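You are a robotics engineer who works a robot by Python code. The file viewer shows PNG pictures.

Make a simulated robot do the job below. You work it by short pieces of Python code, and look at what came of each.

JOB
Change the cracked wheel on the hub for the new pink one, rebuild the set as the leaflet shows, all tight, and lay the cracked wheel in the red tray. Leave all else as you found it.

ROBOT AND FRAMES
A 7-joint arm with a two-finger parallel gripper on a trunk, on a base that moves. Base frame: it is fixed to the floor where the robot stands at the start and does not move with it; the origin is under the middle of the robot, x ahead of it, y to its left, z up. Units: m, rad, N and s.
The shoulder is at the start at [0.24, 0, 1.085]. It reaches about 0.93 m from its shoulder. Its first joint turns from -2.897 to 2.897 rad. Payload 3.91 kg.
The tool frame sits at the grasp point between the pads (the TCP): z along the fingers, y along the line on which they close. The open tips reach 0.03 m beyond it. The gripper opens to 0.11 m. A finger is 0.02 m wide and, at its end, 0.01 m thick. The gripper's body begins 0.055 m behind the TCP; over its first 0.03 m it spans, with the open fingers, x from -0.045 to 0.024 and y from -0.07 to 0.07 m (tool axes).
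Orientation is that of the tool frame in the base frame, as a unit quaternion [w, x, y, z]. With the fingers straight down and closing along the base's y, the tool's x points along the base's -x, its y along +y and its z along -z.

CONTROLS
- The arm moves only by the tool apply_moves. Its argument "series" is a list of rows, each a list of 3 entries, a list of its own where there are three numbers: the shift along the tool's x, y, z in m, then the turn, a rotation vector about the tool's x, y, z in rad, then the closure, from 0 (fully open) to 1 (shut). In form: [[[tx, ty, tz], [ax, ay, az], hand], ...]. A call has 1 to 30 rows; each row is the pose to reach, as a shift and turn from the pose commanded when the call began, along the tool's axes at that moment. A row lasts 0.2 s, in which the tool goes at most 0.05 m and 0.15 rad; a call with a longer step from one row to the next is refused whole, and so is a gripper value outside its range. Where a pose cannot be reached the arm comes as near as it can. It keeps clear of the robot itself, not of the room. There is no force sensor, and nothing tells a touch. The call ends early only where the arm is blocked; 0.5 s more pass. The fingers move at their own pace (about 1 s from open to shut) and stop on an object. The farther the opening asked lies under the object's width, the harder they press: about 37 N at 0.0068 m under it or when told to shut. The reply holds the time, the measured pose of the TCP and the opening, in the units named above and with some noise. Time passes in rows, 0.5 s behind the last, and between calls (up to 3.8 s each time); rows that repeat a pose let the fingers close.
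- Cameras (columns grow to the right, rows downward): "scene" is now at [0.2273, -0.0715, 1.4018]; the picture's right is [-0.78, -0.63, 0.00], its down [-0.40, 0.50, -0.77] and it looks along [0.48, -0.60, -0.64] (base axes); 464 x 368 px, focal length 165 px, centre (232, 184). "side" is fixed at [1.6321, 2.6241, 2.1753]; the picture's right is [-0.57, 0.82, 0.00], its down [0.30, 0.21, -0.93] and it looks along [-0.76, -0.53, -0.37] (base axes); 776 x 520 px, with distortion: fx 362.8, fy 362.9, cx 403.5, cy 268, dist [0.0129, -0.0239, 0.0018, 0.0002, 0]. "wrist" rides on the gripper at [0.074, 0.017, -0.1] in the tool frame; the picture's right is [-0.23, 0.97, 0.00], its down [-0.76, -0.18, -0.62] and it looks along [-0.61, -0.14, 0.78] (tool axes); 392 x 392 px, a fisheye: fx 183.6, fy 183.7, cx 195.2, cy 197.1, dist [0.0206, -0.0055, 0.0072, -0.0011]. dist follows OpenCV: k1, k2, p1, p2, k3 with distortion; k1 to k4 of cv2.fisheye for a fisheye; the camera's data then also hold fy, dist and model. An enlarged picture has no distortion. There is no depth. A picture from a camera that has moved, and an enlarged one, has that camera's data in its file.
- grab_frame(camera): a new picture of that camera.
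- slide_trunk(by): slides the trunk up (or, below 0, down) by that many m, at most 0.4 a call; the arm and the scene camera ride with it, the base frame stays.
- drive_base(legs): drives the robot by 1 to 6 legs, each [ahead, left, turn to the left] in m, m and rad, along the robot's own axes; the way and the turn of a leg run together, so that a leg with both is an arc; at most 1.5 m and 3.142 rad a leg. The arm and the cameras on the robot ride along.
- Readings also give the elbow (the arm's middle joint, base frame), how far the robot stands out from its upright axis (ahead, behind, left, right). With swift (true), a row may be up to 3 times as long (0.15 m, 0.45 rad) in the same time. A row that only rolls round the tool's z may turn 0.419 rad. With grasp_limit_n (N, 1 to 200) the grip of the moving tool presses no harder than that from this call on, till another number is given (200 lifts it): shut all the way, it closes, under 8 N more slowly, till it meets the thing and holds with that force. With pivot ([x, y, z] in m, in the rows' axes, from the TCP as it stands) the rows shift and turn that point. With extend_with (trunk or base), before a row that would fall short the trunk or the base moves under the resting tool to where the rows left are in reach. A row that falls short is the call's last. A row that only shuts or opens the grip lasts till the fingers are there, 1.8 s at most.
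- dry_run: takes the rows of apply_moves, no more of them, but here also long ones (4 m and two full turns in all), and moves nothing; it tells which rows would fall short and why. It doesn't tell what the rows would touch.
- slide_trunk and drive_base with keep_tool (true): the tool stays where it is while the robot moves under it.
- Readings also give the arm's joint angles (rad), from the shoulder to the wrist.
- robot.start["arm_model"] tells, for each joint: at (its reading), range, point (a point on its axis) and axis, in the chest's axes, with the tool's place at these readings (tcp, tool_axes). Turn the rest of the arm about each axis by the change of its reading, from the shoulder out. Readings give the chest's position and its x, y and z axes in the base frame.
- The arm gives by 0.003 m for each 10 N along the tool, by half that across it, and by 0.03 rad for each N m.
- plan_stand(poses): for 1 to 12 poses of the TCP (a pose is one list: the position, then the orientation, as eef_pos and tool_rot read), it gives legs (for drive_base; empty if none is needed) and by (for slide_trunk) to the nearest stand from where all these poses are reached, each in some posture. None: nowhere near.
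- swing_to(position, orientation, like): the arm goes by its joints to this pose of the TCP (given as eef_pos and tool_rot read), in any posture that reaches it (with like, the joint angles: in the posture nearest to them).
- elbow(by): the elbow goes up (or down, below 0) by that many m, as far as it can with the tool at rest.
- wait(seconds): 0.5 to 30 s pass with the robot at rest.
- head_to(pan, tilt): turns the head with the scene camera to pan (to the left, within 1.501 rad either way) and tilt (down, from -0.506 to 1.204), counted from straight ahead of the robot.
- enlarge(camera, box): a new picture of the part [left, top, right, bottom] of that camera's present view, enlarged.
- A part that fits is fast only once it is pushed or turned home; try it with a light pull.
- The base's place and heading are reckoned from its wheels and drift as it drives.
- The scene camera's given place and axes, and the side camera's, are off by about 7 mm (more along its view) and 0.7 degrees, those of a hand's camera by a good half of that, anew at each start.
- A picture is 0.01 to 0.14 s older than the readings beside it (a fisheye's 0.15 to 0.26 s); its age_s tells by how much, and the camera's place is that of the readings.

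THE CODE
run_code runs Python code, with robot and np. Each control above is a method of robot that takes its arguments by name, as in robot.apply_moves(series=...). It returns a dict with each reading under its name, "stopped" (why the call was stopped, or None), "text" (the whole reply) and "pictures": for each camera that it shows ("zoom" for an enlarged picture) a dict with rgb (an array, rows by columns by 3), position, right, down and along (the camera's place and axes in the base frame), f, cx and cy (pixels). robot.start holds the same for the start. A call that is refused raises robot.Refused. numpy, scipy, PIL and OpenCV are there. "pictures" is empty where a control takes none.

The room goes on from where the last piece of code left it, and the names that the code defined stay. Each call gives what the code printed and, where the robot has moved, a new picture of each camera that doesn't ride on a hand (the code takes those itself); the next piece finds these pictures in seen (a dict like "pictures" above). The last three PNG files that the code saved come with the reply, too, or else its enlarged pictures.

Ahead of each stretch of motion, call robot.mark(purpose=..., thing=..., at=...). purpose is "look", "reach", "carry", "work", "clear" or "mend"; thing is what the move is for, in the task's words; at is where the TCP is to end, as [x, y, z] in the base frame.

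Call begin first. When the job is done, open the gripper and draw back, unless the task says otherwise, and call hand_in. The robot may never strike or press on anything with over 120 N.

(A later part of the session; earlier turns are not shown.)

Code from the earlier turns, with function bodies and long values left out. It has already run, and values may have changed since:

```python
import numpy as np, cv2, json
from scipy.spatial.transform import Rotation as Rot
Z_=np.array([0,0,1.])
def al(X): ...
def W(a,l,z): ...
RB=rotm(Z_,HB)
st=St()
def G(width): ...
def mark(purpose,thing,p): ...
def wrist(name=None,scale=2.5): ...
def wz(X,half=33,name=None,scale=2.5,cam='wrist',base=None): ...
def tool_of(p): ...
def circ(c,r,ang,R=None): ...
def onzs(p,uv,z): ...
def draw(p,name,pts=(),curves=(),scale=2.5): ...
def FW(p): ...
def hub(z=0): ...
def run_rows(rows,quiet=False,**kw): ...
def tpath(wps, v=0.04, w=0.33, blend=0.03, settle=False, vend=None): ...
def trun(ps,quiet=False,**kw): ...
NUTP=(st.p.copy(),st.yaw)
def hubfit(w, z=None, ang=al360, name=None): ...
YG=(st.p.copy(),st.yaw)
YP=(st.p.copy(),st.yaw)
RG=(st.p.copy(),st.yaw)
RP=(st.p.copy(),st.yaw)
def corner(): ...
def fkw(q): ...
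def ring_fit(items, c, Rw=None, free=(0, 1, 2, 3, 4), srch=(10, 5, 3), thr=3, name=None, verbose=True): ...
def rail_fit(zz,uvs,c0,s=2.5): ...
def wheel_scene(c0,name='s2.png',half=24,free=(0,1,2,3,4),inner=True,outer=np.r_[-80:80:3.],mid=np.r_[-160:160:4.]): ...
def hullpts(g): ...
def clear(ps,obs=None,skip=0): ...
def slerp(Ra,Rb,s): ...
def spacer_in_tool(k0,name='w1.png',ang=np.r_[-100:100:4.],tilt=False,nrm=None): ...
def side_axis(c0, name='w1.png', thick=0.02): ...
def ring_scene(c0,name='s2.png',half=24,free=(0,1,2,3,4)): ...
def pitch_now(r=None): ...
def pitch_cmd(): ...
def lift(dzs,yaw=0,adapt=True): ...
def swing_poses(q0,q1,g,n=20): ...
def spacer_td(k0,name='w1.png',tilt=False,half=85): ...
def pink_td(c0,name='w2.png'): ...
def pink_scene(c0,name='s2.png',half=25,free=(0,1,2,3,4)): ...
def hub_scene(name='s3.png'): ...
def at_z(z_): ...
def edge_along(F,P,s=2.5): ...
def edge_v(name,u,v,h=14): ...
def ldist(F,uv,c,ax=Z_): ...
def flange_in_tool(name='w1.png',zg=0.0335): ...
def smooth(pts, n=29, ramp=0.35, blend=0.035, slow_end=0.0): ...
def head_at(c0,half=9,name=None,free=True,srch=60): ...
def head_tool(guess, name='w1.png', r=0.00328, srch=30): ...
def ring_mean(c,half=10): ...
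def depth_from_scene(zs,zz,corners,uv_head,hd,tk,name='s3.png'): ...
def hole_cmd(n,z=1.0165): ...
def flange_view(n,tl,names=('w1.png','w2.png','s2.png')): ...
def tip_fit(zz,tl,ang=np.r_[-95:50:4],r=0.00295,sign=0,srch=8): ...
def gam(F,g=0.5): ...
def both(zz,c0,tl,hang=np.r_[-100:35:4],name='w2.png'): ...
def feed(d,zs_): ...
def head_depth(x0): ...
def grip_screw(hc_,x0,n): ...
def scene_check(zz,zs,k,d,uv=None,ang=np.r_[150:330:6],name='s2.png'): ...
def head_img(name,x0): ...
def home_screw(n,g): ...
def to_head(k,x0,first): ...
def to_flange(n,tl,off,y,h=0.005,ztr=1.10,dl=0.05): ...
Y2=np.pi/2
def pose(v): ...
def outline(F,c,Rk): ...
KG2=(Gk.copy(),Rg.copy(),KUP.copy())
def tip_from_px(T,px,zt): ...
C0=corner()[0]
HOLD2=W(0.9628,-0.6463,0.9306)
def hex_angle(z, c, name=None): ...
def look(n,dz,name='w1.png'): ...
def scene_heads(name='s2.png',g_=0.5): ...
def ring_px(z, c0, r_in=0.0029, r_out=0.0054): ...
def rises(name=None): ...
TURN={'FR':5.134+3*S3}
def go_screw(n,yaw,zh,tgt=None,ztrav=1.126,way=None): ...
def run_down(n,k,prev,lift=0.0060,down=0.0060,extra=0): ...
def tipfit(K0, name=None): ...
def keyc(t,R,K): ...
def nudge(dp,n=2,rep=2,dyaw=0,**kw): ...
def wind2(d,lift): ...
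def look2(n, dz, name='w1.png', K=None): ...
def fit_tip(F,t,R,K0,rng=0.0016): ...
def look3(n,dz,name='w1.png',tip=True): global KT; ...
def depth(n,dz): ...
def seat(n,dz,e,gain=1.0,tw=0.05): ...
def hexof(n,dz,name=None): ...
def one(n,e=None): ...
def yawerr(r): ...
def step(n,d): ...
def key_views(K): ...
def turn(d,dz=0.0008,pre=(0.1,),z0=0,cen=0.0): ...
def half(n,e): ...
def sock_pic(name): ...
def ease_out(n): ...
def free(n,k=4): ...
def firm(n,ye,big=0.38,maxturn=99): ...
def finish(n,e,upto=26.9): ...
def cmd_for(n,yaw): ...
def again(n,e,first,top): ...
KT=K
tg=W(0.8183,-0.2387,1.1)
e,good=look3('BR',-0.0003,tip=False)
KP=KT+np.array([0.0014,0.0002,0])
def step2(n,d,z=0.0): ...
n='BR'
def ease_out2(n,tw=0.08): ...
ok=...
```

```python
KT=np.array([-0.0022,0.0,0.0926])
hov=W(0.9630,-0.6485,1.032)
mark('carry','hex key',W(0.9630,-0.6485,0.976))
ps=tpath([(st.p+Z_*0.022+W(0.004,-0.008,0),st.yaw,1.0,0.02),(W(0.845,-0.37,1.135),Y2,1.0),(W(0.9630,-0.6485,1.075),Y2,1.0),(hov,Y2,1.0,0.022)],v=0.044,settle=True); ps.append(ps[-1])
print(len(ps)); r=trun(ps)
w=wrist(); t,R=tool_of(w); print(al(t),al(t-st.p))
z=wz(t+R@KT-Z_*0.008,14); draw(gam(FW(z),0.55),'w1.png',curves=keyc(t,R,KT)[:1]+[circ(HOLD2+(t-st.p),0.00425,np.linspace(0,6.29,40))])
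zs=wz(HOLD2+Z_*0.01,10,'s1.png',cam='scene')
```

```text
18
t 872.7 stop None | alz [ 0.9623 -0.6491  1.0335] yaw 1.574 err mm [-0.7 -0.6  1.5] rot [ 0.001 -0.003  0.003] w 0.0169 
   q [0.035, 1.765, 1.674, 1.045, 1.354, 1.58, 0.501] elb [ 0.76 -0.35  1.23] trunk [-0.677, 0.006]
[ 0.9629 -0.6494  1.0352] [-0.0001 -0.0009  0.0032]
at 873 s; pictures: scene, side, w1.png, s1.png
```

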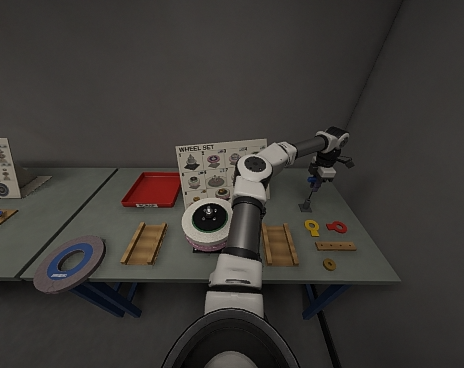

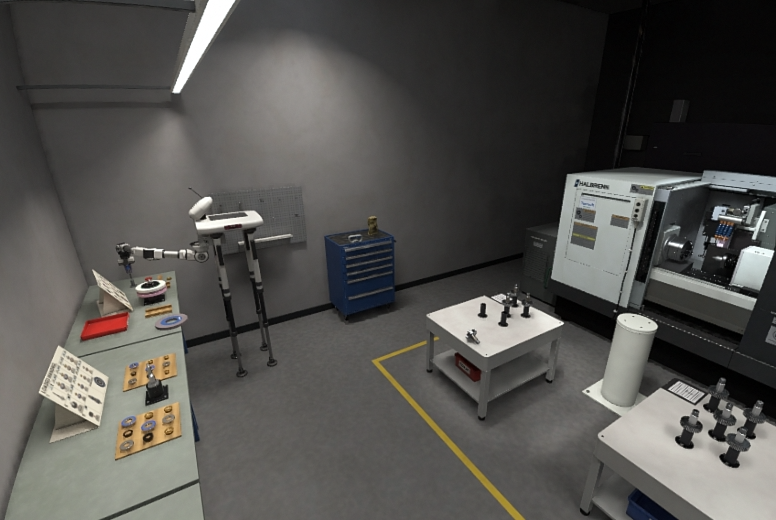

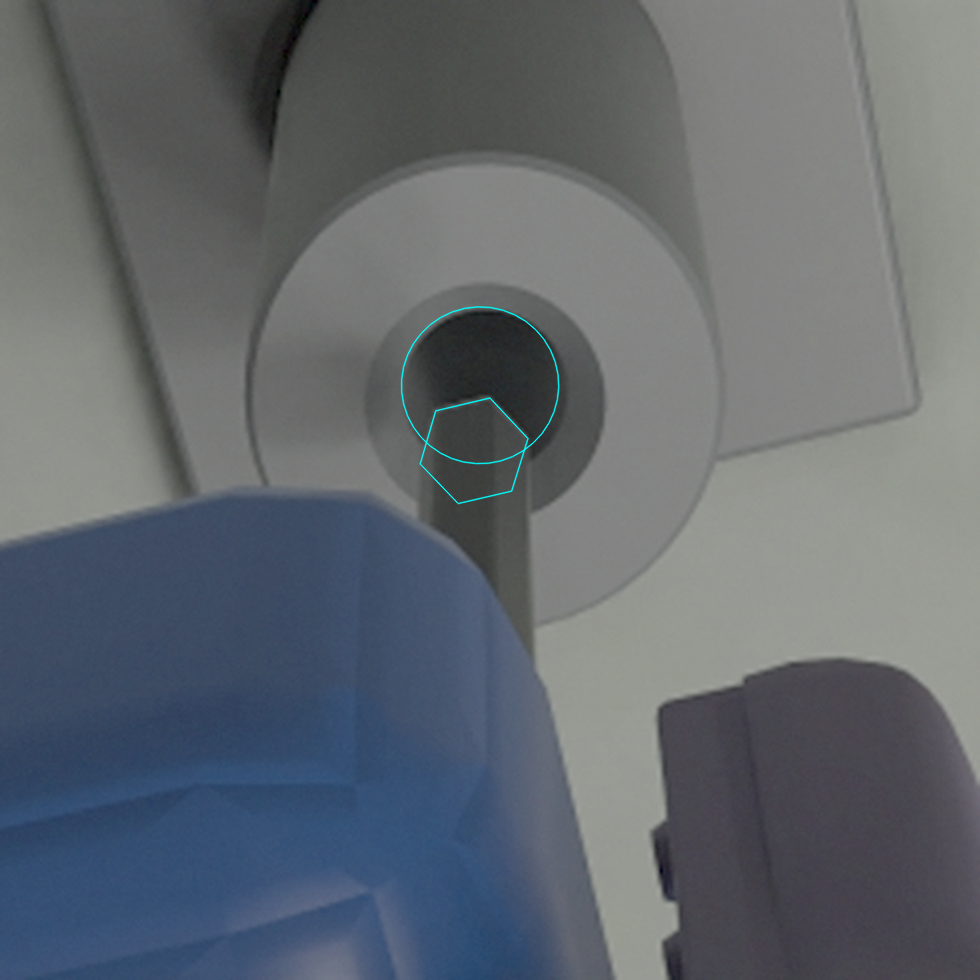

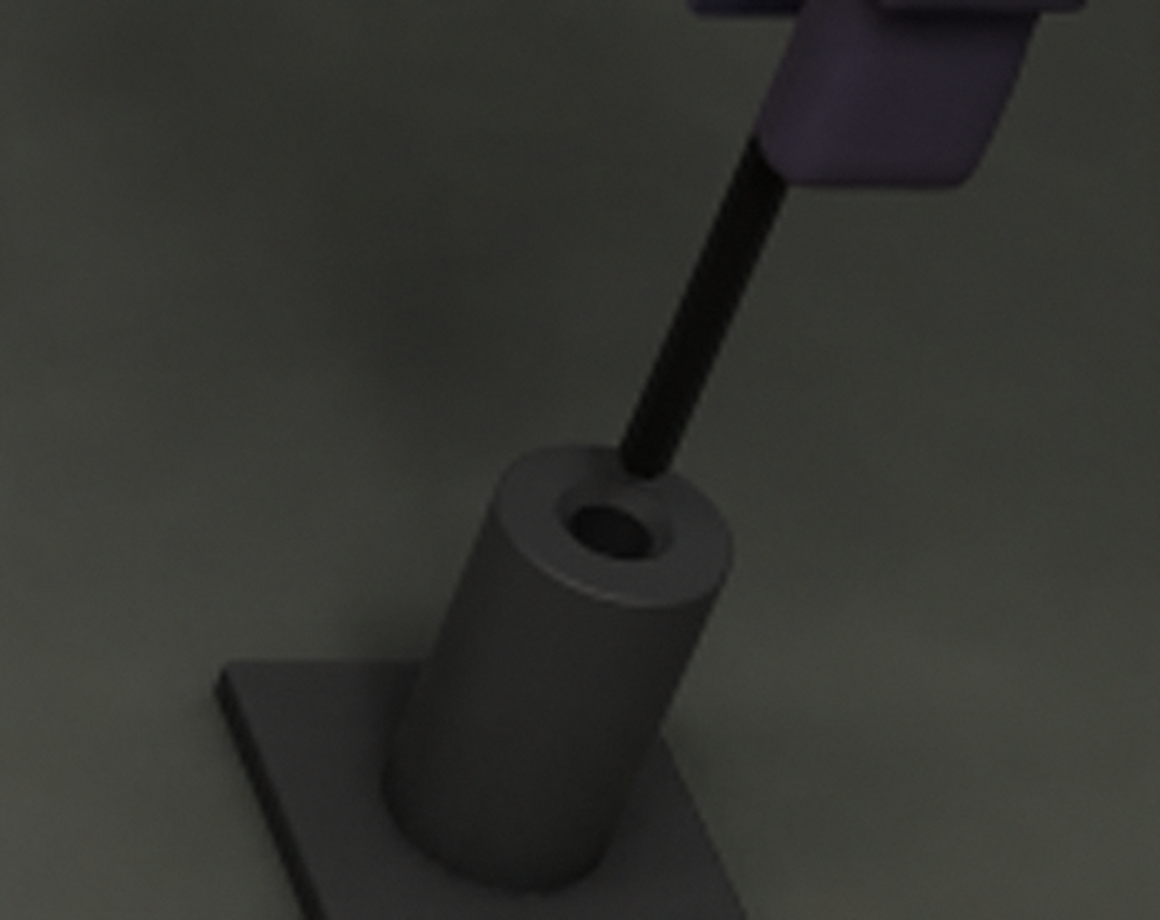

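```python
tgt=W(0.9631,-0.6478,0.9762)
pts=[st.p+(tgt-st.p)*[1,1,0]*s+Z_*(tgt[2]-st.p[2])*u for s,u in [(1,0.08),(1,0.2),(1,0.42),(1,0.68),(1,0.88),(1,0.97),(1,1)]]
r=trun([(p,Y2,1.0) for p in pts]); print((corner()[0]-C0).round(1))
zs=wz(HOLD2+Z_*0.02,14,'s1.png',cam='scene')
zs=wz(W(0.855,-0.70,0.884),26,'s2.png',cam='scene')
print([ (al(x[0]),x[1]) for x in (RP,YP,RG,YG,NUTP) if isinstance(x,tuple)], NUTP)
```

```text
t 874.4 stop None | alz [ 0.9624 -0.6473  0.9781] yaw 1.574 err mm [-0.7  0.5  1.9] rot [ 0.001 -0.003  0.003] w 0.0169 
   q [0.023, 1.693, 1.714, 1.075, 1.396, 1.503, 0.489] elb [ 0.76 -0.35  1.2 ] trunk [-0.677, 0.006]
[-8.9 -8.2 -6.2 -2.8]
[(array([ 0.85  , -0.752 ,  0.9089]), np.float64(0.0)), (array([ 0.843 , -0.645 ,  0.9058]), np.float64(1.5707963267948966)), (array([ 0.7976, -0.2122,  1.0601]), 0.0), (array([ 0.7854, -0.2216,  1.0664]), 1.5707963267948966), (array([ 0.6885, -0.65  ,  0.9149]), np.float64(3.141592653589793))] (array([ 0.3819, -0.8664,  0.9149]), np.float64(3.141592653589793))
at 874 s; pictures: scene, side, s1.png, s2.png
```

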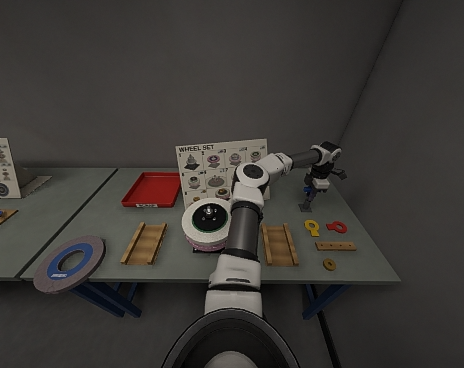

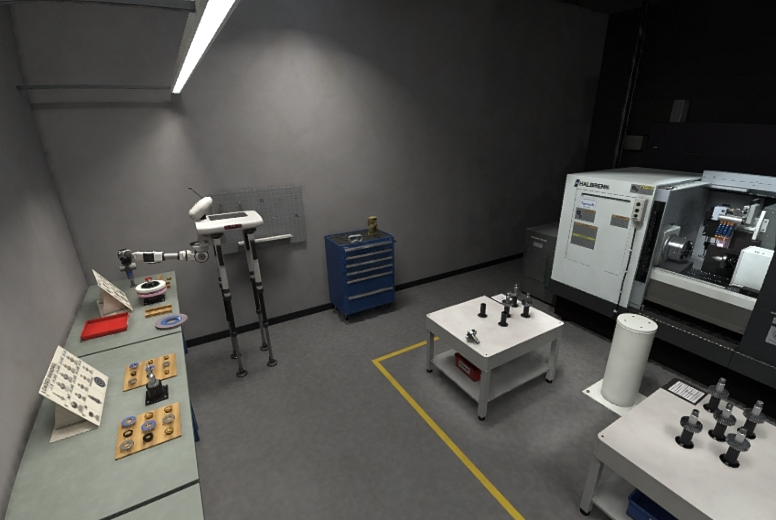

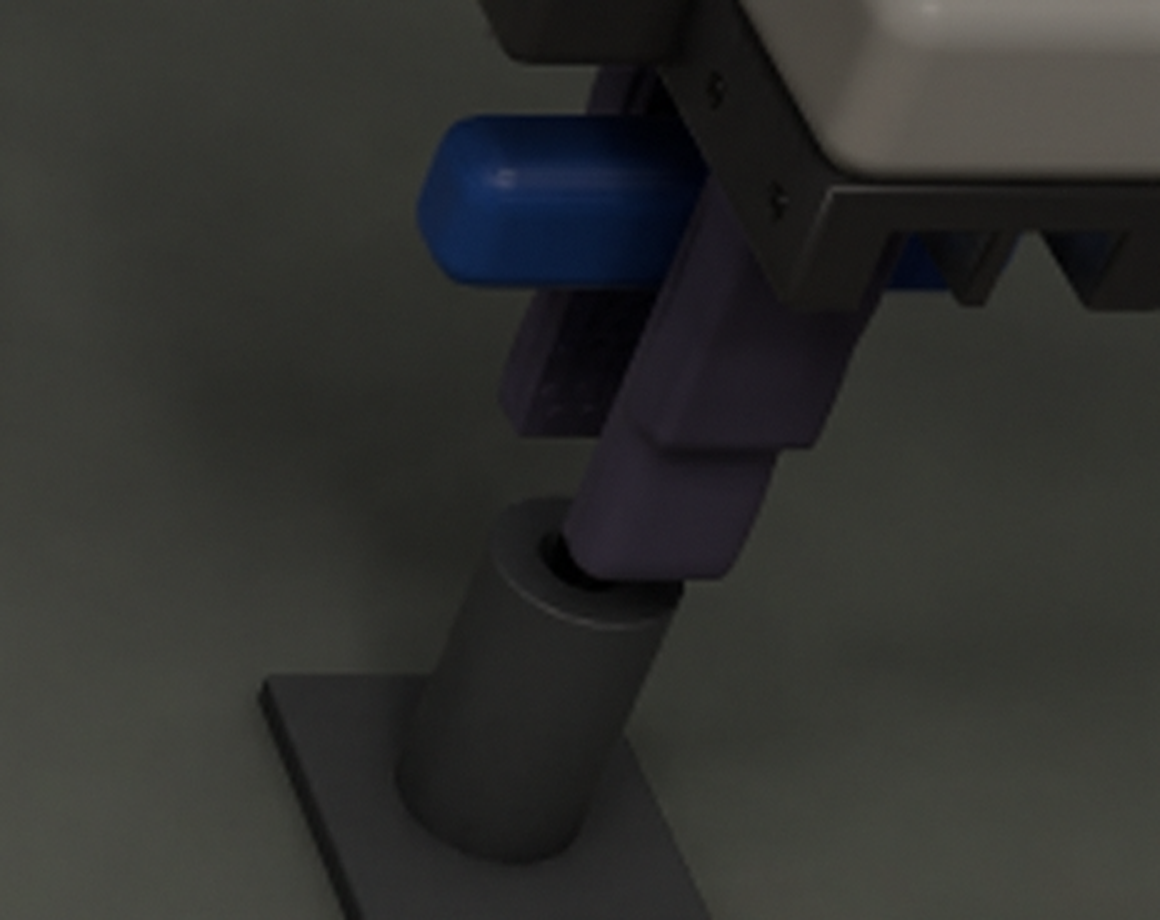

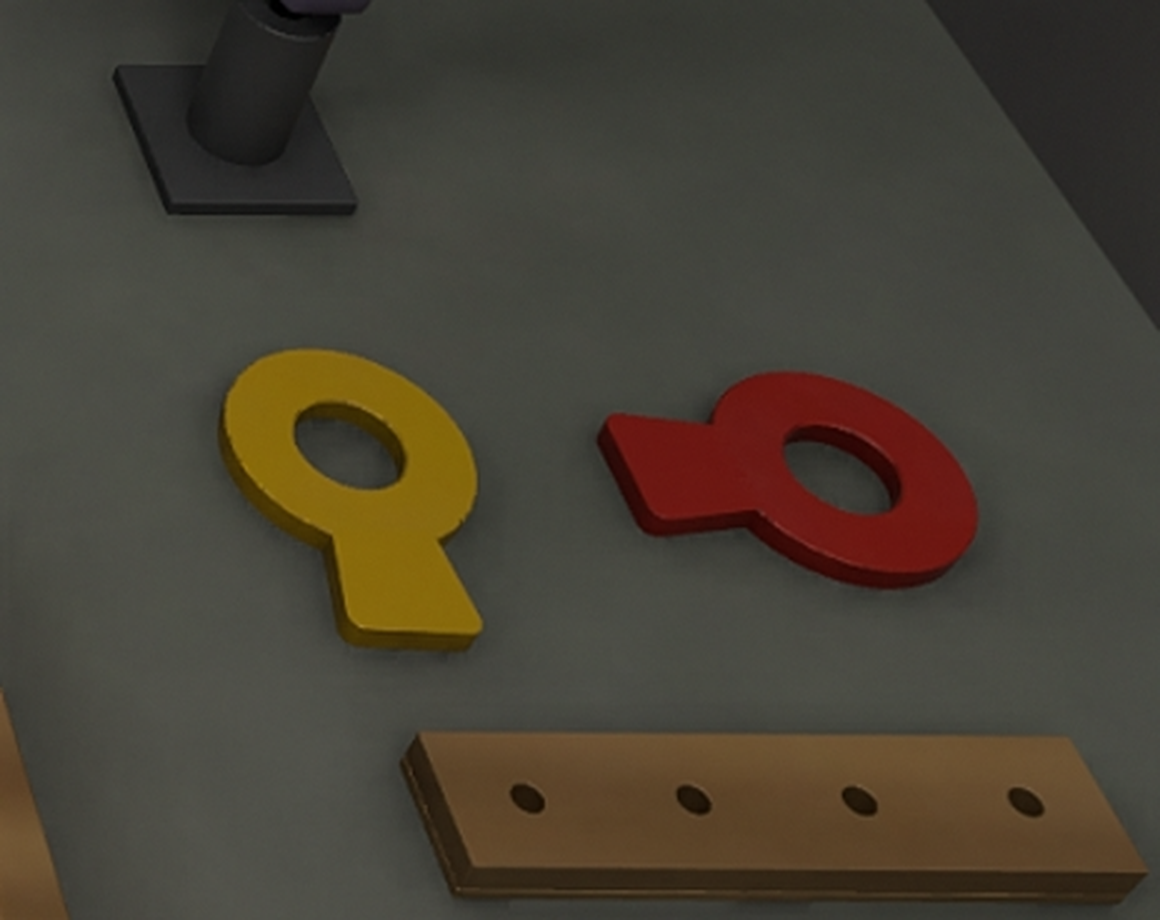

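```python
mark('clear','hex key',st.p+Z_*0.05)
p0=st.p.copy()
r=trun([(p0,Y2,G(0.045))],quiet=True); print(r['gripper_width'])
RGP=W(0.8535,-0.7468,0.9085)
mark('reach','red weight',RGP)
ps=tpath([(p0+Z_*0.056,Y2,G(0.05),0.028),(W(0.90,-0.705,1.025),1.0,G(0.09)),(RGP+Z_*0.075,0.25,G(0.105)),(RGP+Z_*0.018,0.0,G(0.105),0.025)],v=0.035,w=0.135,blend=0.02,settle=True); ps.append(ps[-1])
print(len(ps)); r=trun(ps)
w=wrist('w1.png'); t,R=tool_of(w); print(al(t-st.p))
```

```text
0.0452
19
t 879.2 stop None | alz [ 0.855  -0.7477  0.9317] yaw 0.000 err mm [ 1.5 -0.9  5.2] rot [-0.005 -0.003  0.   ] w 0.1041 
   q [0.173, 1.606, 1.696, 1.227, 1.496, 1.461, 1.752] elb [ 0.76 -0.4   1.17] trunk [-0.677, 0.006]
[0.0017 0.0004 0.0046]
at 879 s; pictures: scene, side, w1.png
```

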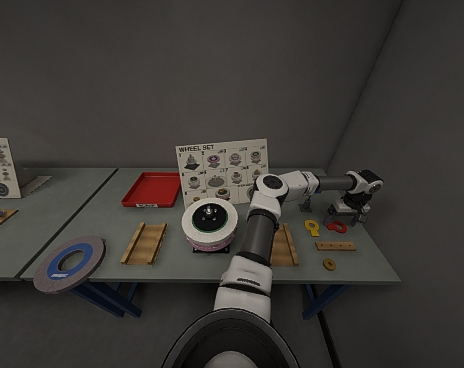

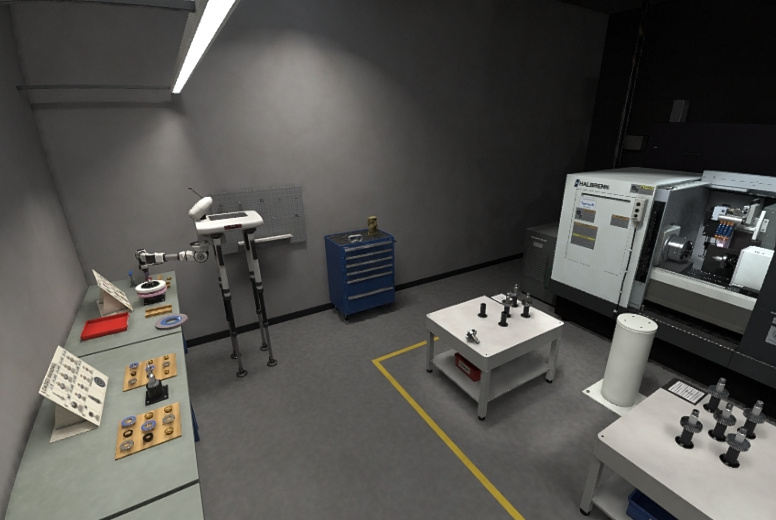

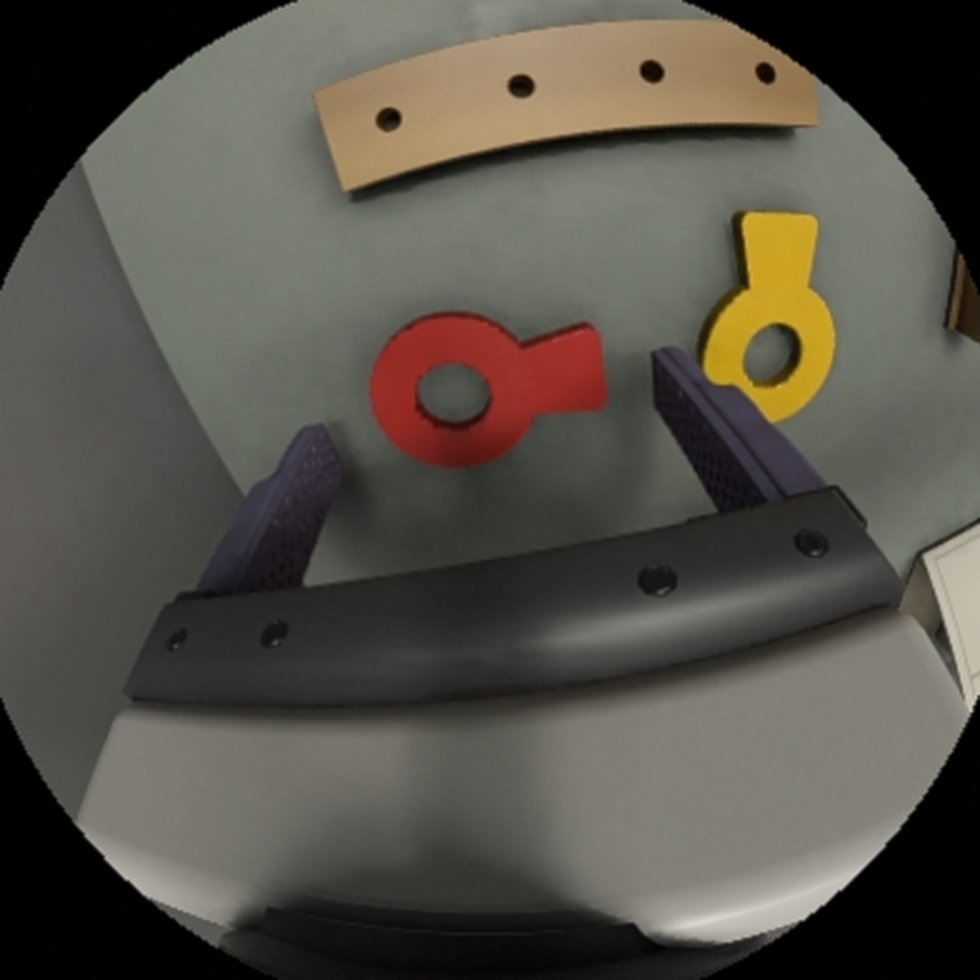

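```python
def weight(c0,tab,name=None,free=(0,1),half=42):
    w=wrist(); z=wz(c0,half); F=FW(z); cam=al(np.array(F['position'])-c0); a0=np.degrees(np.arctan2(cam[1],cam[0]))
    out=[a for a in np.arange(a0+180-100,a0+180+101,4.) if abs((a-tab+180)%360-180)>35]
    segs=np.split(np.array(out),np.where(np.diff(out)>5)[0]+1)
    items=[(F,0,0.029,s) for s in segs if len(s)>3]+[(F,0,0.01285,np.arange(a0-80,a0+81,5.))]
    c,Rw=ring_fit(items,c0,free=free,srch=(14,6,3),name=name)
    return c,F,w
cR,F,w=weight(W(0.855,-0.7575,0.8855),90,'w1.png',free=(0,1,2)); t,R=tool_of(w)
cY,F2,w=weight(W(0.860,-0.640,cR[2]),180,'w2.png',free=(0,1),half=34)
print('red - tool',al(cR-t),'yellow - tool',al(cY-t))
def tabdir(F,c,col):
    rgb=F['rgb'].astype(float); m=(rgb[...,0]>1.6*rgb[...,2])&(rgb[...,0]>50)
    vv,uu=np.nonzero(m); Q=onzs(F,np.stack([uu+.5,vv+.5],1),c[2]); D=(Q-c)@RB; rr=np.hypot(D[:,0],D[:,1]); s=(rr>0.036)&(rr<0.05)
    a=np.arctan2(D[s,1],D[s,0]); m0=np.angle(np.mean(np.exp(1j*a))); a=(a-m0+np.pi)%(2*np.pi)-np.pi; a=a[abs(a)<0.6]
    return np.degrees(m0+(np.percentile(a,2)+np.percentile(a,98))/2)
print(tabdir(F,cR,'r'),tabdir(F2,cY,'y'))
```

```text
centre [ 0.8548 -0.7577  0.8875] normal (a,l) [0. 0.] res 0.4 [45, 32]
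centre [ 0.8603 -0.6425  0.8875] normal (a,l) [0. 0.] res 0.387 [36, 33]
red - tool [-0.0005 -0.0113 -0.0436] yellow - tool [ 0.0051  0.1039 -0.0436]
91.36990700505545 -182.63136192077698
at 879 s; pictures: w1.png, w2.png
```

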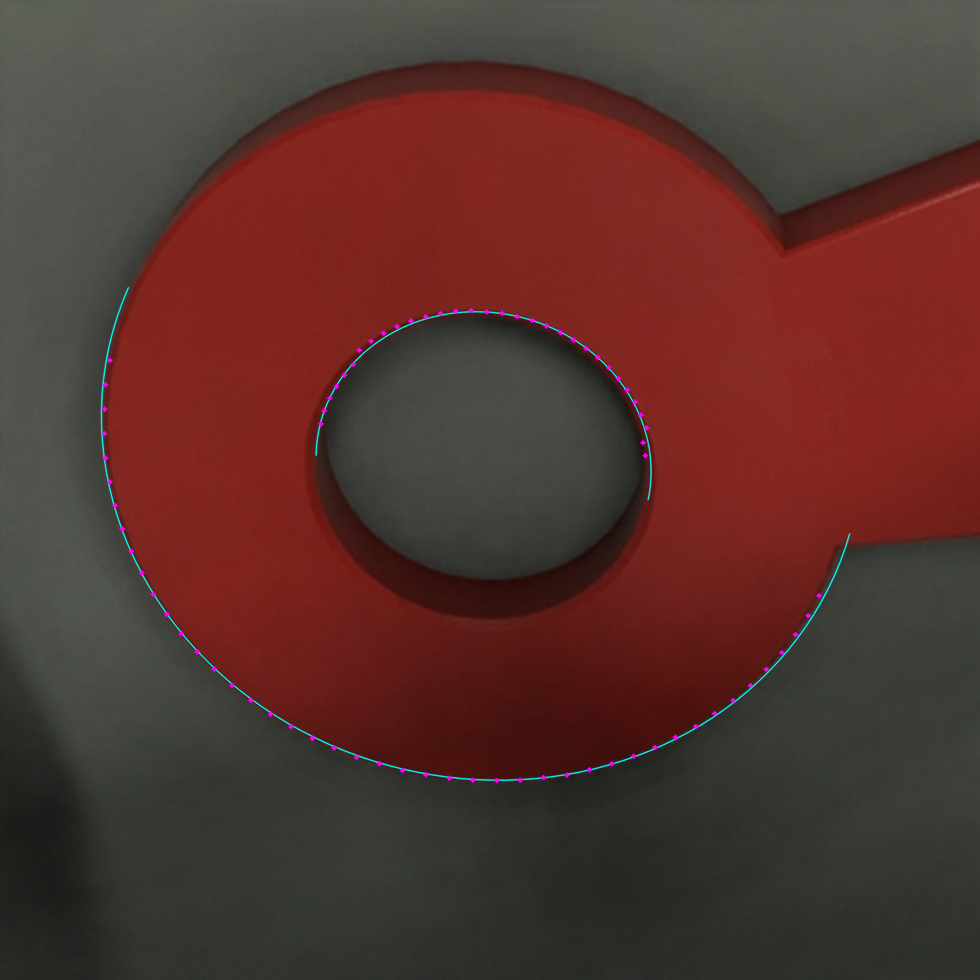

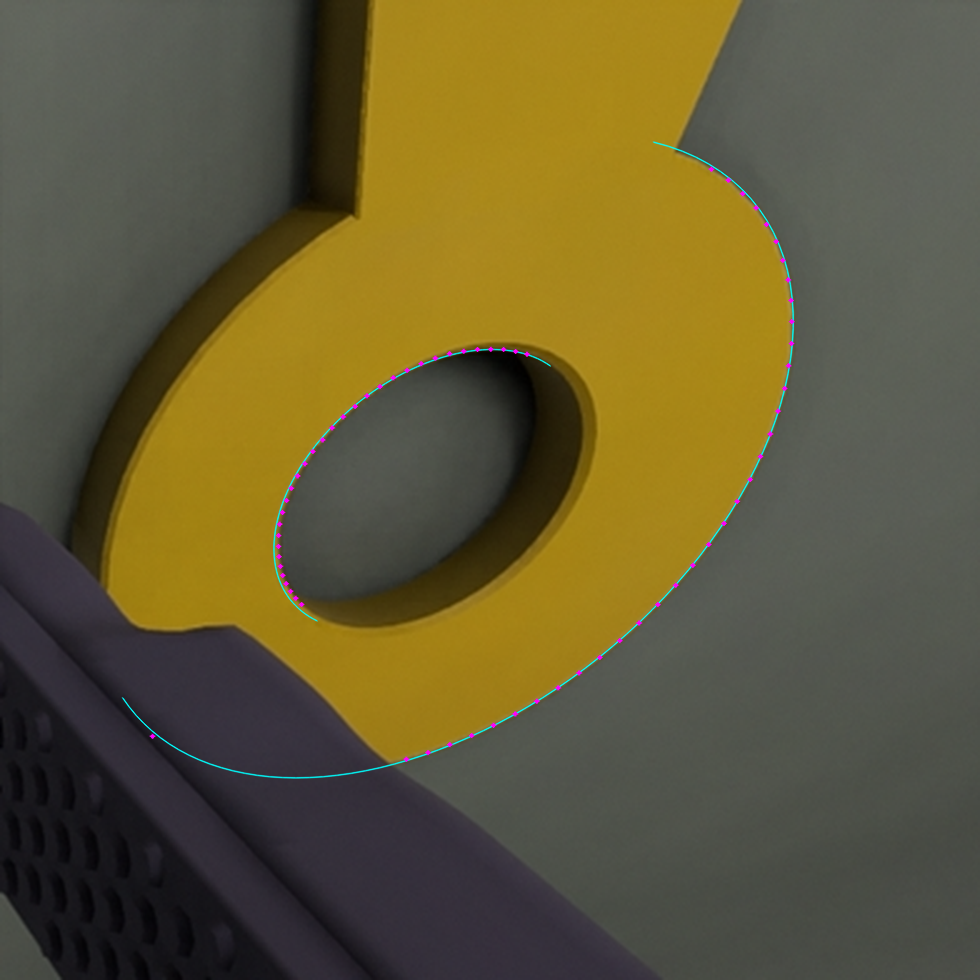

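```python
g0=W(0.8532,-0.7468,0.9080)
r=trun([(st.p+(g0-st.p)*0.45,0.015,G(0.101)),(st.p+(g0-st.p)*0.88,0.02,G(0.096)),(g0,0.02,G(0.092)),(g0,0.02,1.0)])
assert 0.077<r['gripper_width']<0.084
w=wrist(); t,R=tool_of(w)
c,F,w=weight(t+R@np.array([0,-0.0115,0.0255]),90,'w1.png',free=(0,1,2),half=48); RK=R.T@(c-t); print('ring in tool',RK, tabdir(F,c,'r')-np.degrees(st.yaw))
```

```text
t 881.1 stop None | alz [ 0.8543 -0.7464  0.9113] yaw 0.023 err mm [1.1 0.4 3.3] rot [-0.002 -0.002  0.003] w 0.0804 
   q [0.18, 1.581, 1.714, 1.218, 1.511, 1.438, 1.731] elb [ 0.76 -0.4   1.16] trunk [-0.677, 0.006]
centre [ 0.8532 -0.7589  0.8886] normal (a,l) [0. 0.] res 0.604 [44, 32]
ring in tool [ 0.0006 -0.0112  0.025 ] 90.81269961594408
at 881 s; pictures: scene, side, w1.png
```

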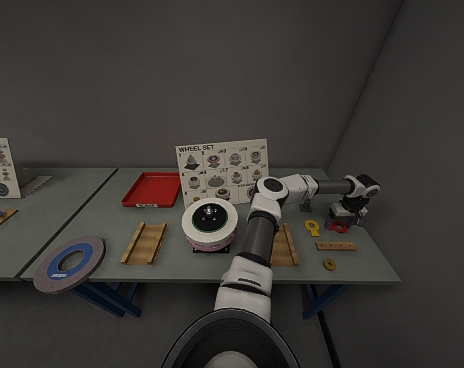

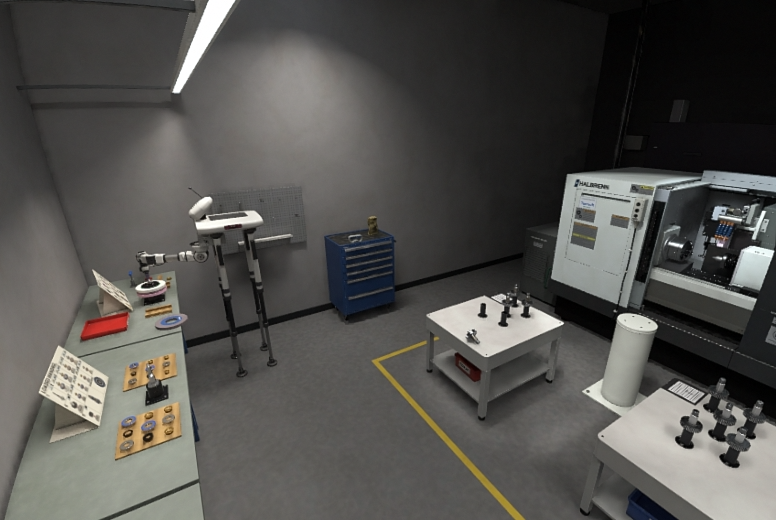

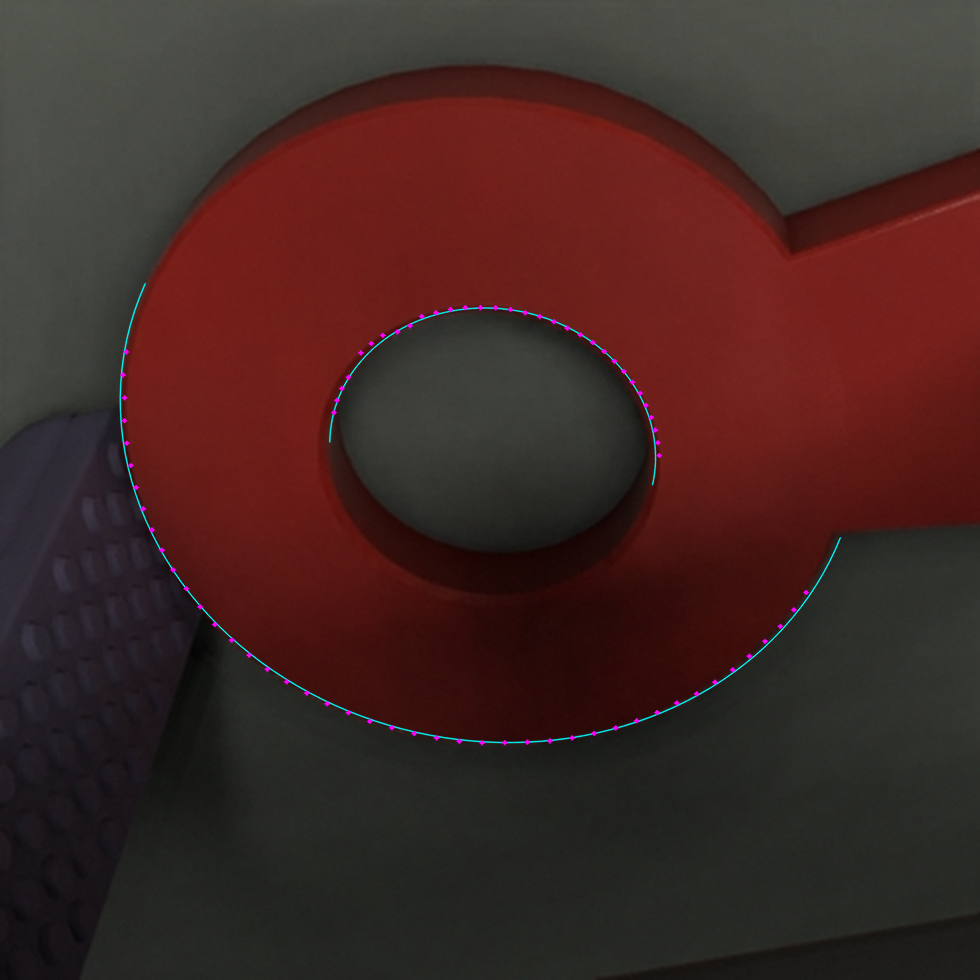

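```python
def over_hub(RK,yaw,z,H=(0.7990,-0.2188)):
    Rn=Rot.from_rotvec([0,0,yaw-st.yaw]).as_matrix()@st.R
    return (W(*H,0)-Rn@(RK*[1,1,0]))*[1,1,0]+Z_*z
tg=over_hub(RK,0.0,1.079); print(al(tg))
mark('carry','red weight',tg*[1,1,0]+Z_*1.060)
p0=st.p.copy()
pts=smooth([p0+Z_*0.07,W(0.83,-0.55,1.09),tg+Z_*0.034+W(0.004,-0.10,0),tg+Z_*0.032,tg],n=26,ramp=0.22,blend=0.022,slow_end=0.22)
d=np.linalg.norm(np.diff([p0]+pts,axis=0),axis=1); print(d.max()); print([np.round(al(p-tg)*1000).tolist() for p in pts[-9:]])
assert d.max()<0.049
ps=[(p,0.02*(1-min(1,i/10)),1.0) for i,p in enumerate(pts)]; ps+=[ps[-1]]*2
r=trun(ps)
w=wrist('w2.png'); t,R=tool_of(w); hb=hubfit(w); print('hub',al(hb[0]),'ring',al(t+R@RK),'hub-ring',np.round(al(hb[0]-t-R@RK)*1000,2))
z=wz(t+R@RK,40); draw(gam(FW(z),0.6),'w1.png',curves=[circ(t+R@RK,0.01285,np.linspace(0,6.29,60)),circ(hb[0]+Z_*(1.043-1.0087),0.0125,np.linspace(0,6.29,60))])
zs=wz(hub(1.04),14,'s1.png',cam='scene')
```

```text
[ 0.7996 -0.2076  1.079 ]
0.03745367054792126
[[3.0, -76.0, 34.0], [2.0, -49.0, 33.0], [1.0, -25.0, 33.0], [0.0, -8.0, 29.0], [0.0, -0.0, 18.0], [-0.0, -0.0, 9.0], [-0.0, 0.0, 4.0], [0.0, 0.0, 1.0], [0.0, 0.0, 0.0]]
t 886.8 stop None | alz [ 0.7997 -0.208   1.0811] yaw 0.005 err mm [ 0.1 -0.4  2.1] rot [-0.006  0.001  0.005] w 0.0804 
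   q [-1.314, 1.775, 1.339, 2.079, 1.274, 1.667, 2.337] elb [0.53 0.03 1.24] trunk [-0.677, 0.006]
hub [ 0.8014 -0.2197  1.009 ] ring [ 0.8007 -0.2191  1.0566] hub-ring [  0.78  -0.57 -47.63]
at 887 s; pictures: scene, side, w2.png, w1.png, s1.png
```

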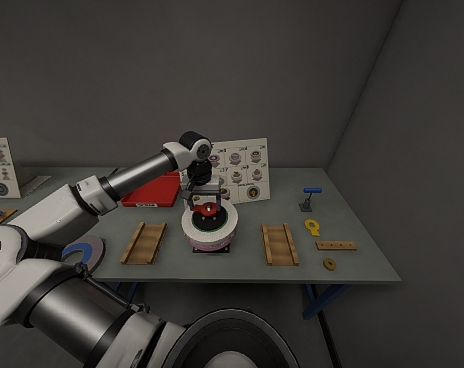

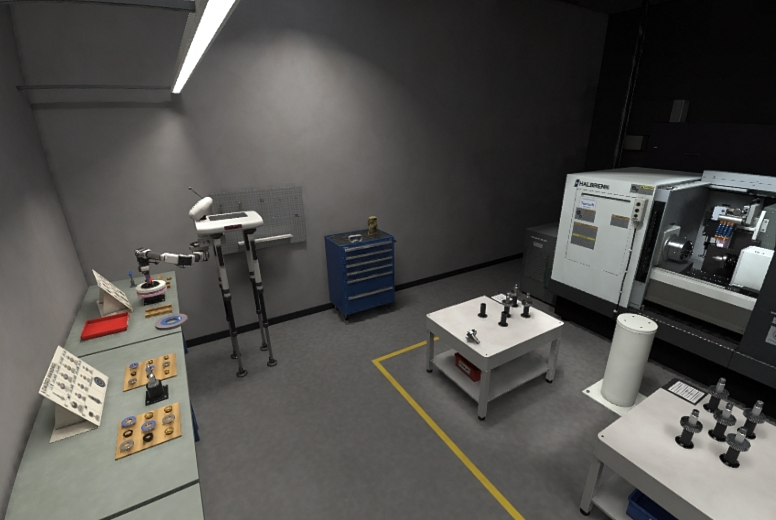

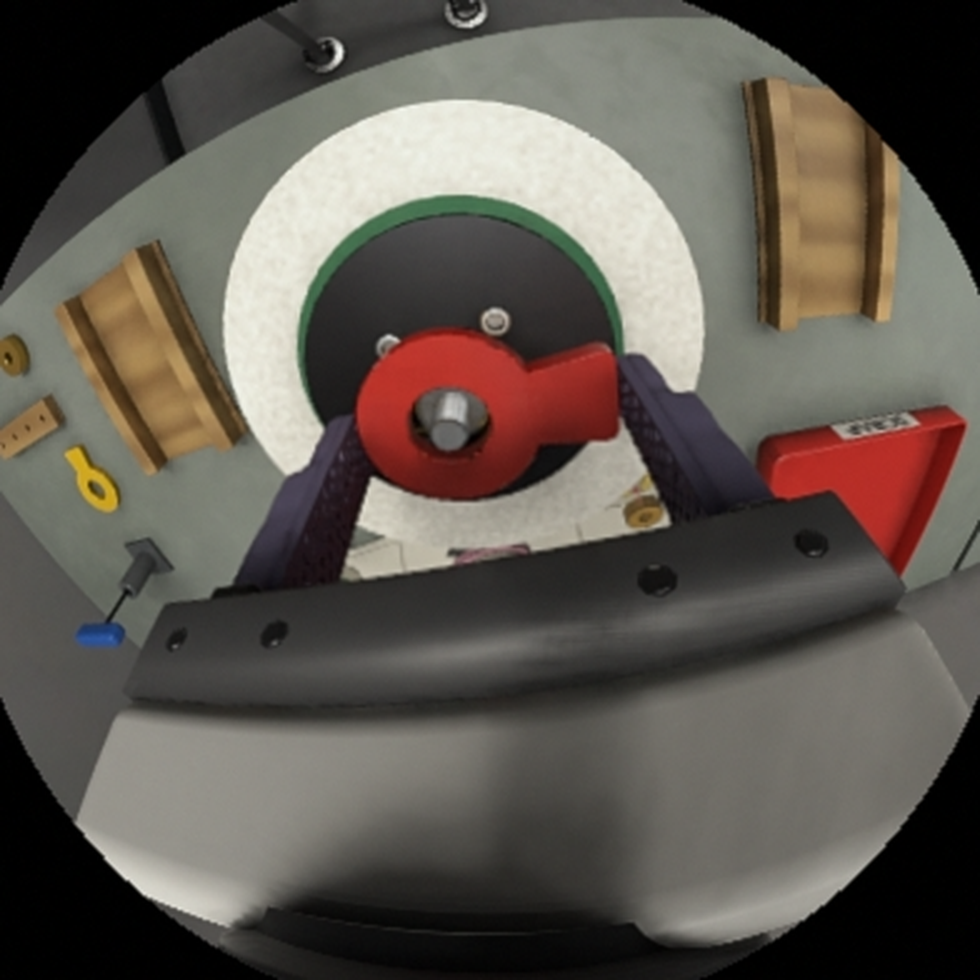

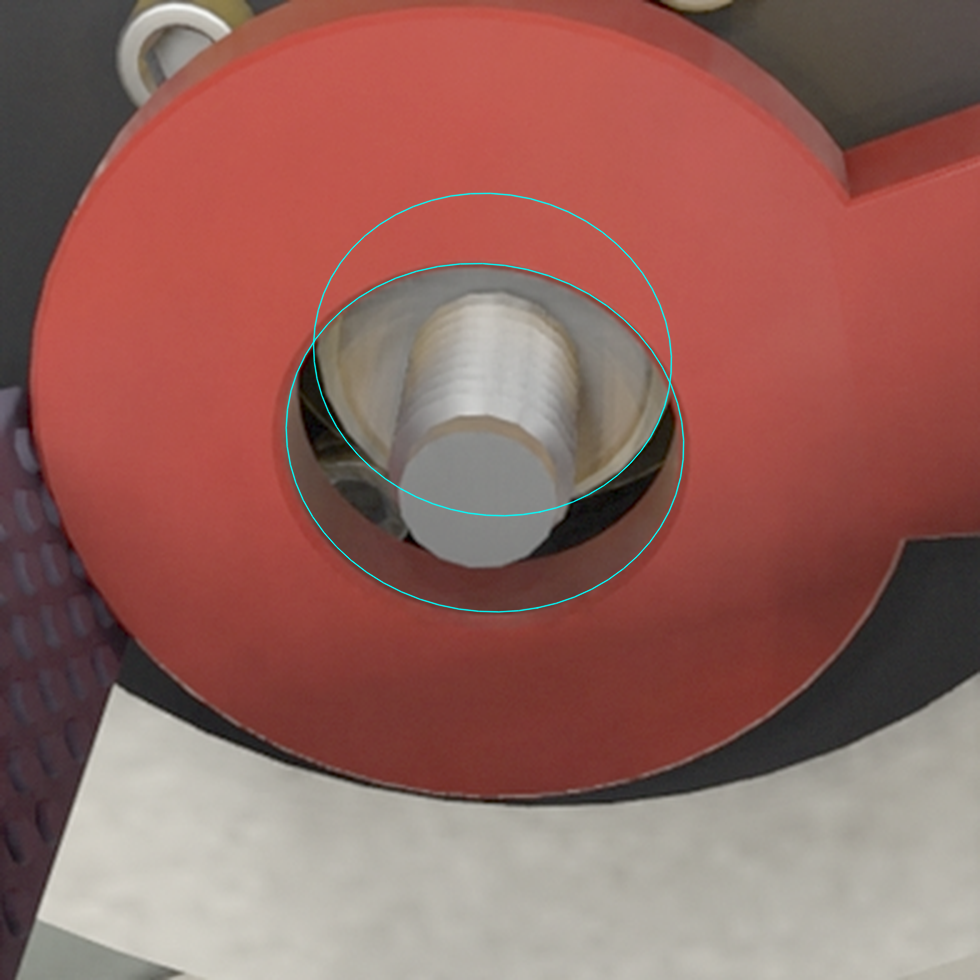

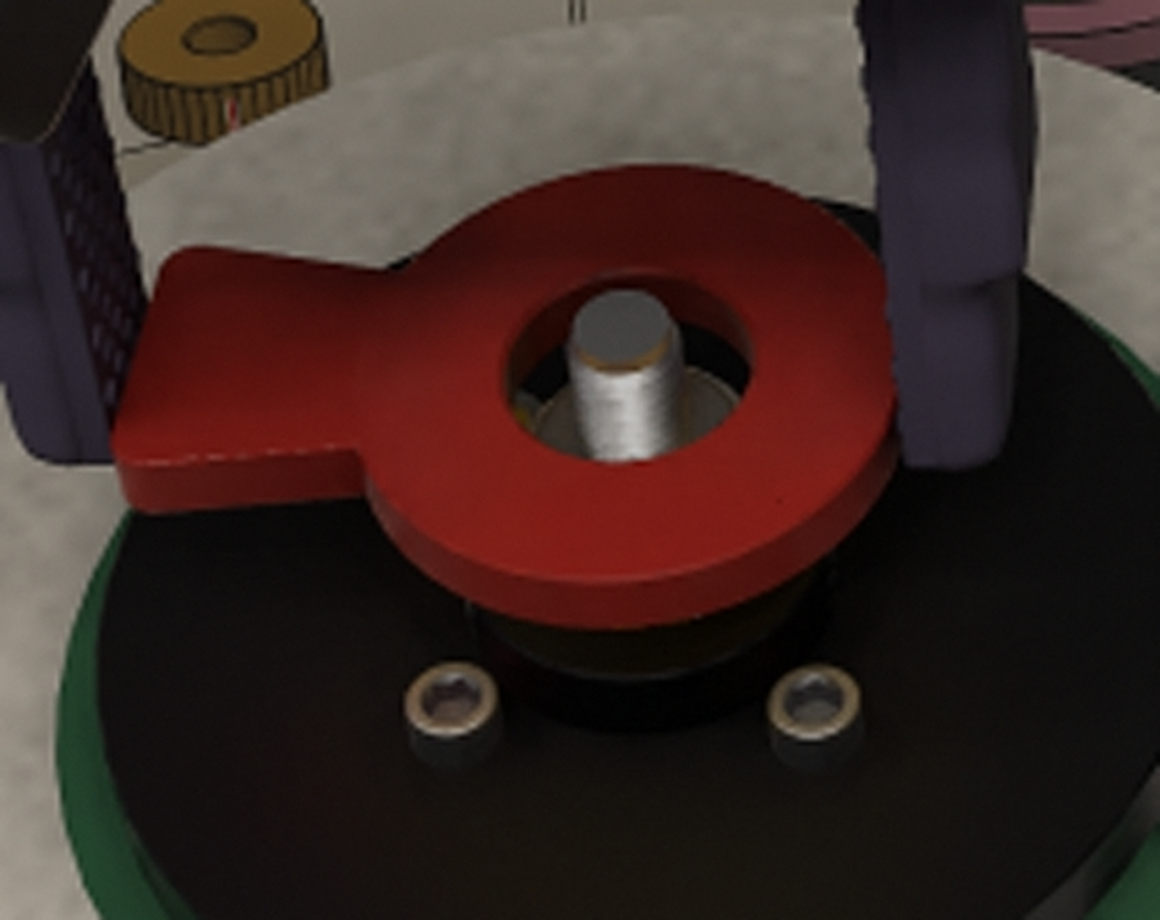

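```python
p0=st.p.copy(); sh=W(0.0006,-0.0004,0)
zs=[0.003,0.006,0.009,0.013,0.017,0.020,0.0213,0.0213,0.0213]
r=trun([(p0+sh-Z_*z,0.0,1.0) for z in zs])
w=wrist(); t,R=tool_of(w); hb=hubfit(w); print('ring top above white %.1f (seated 27.5)'%((t+R@RK-hb[0])[2]*1000),np.round(al(hb[0]-t-R@RK)*1000,2))
z=wz(t+R@RK,40); draw(gam(FW(z),0.6),'w1.png',curves=[circ(t+R@RK,0.01285,np.linspace(0,6.29,60))])
zs=wz(hub(1.04),14,'s1.png',cam='scene')
```

```text
t 888.7 stop None | alz [ 0.7999 -0.2079  1.0614] yaw 0.005 err mm [-0.3  0.1  3.7] rot [-0.006 -0.001  0.005] w 0.0804 
   q [-1.314, 1.752, 1.375, 2.096, 1.312, 1.642, 2.332] elb [0.53 0.03 1.23] trunk [-0.677, 0.006]
ring top above white 29.0 (seated 27.5) [  0.72  -0.39 -28.97]
at 889 s; pictures: scene, side, w1.png, s1.png
```

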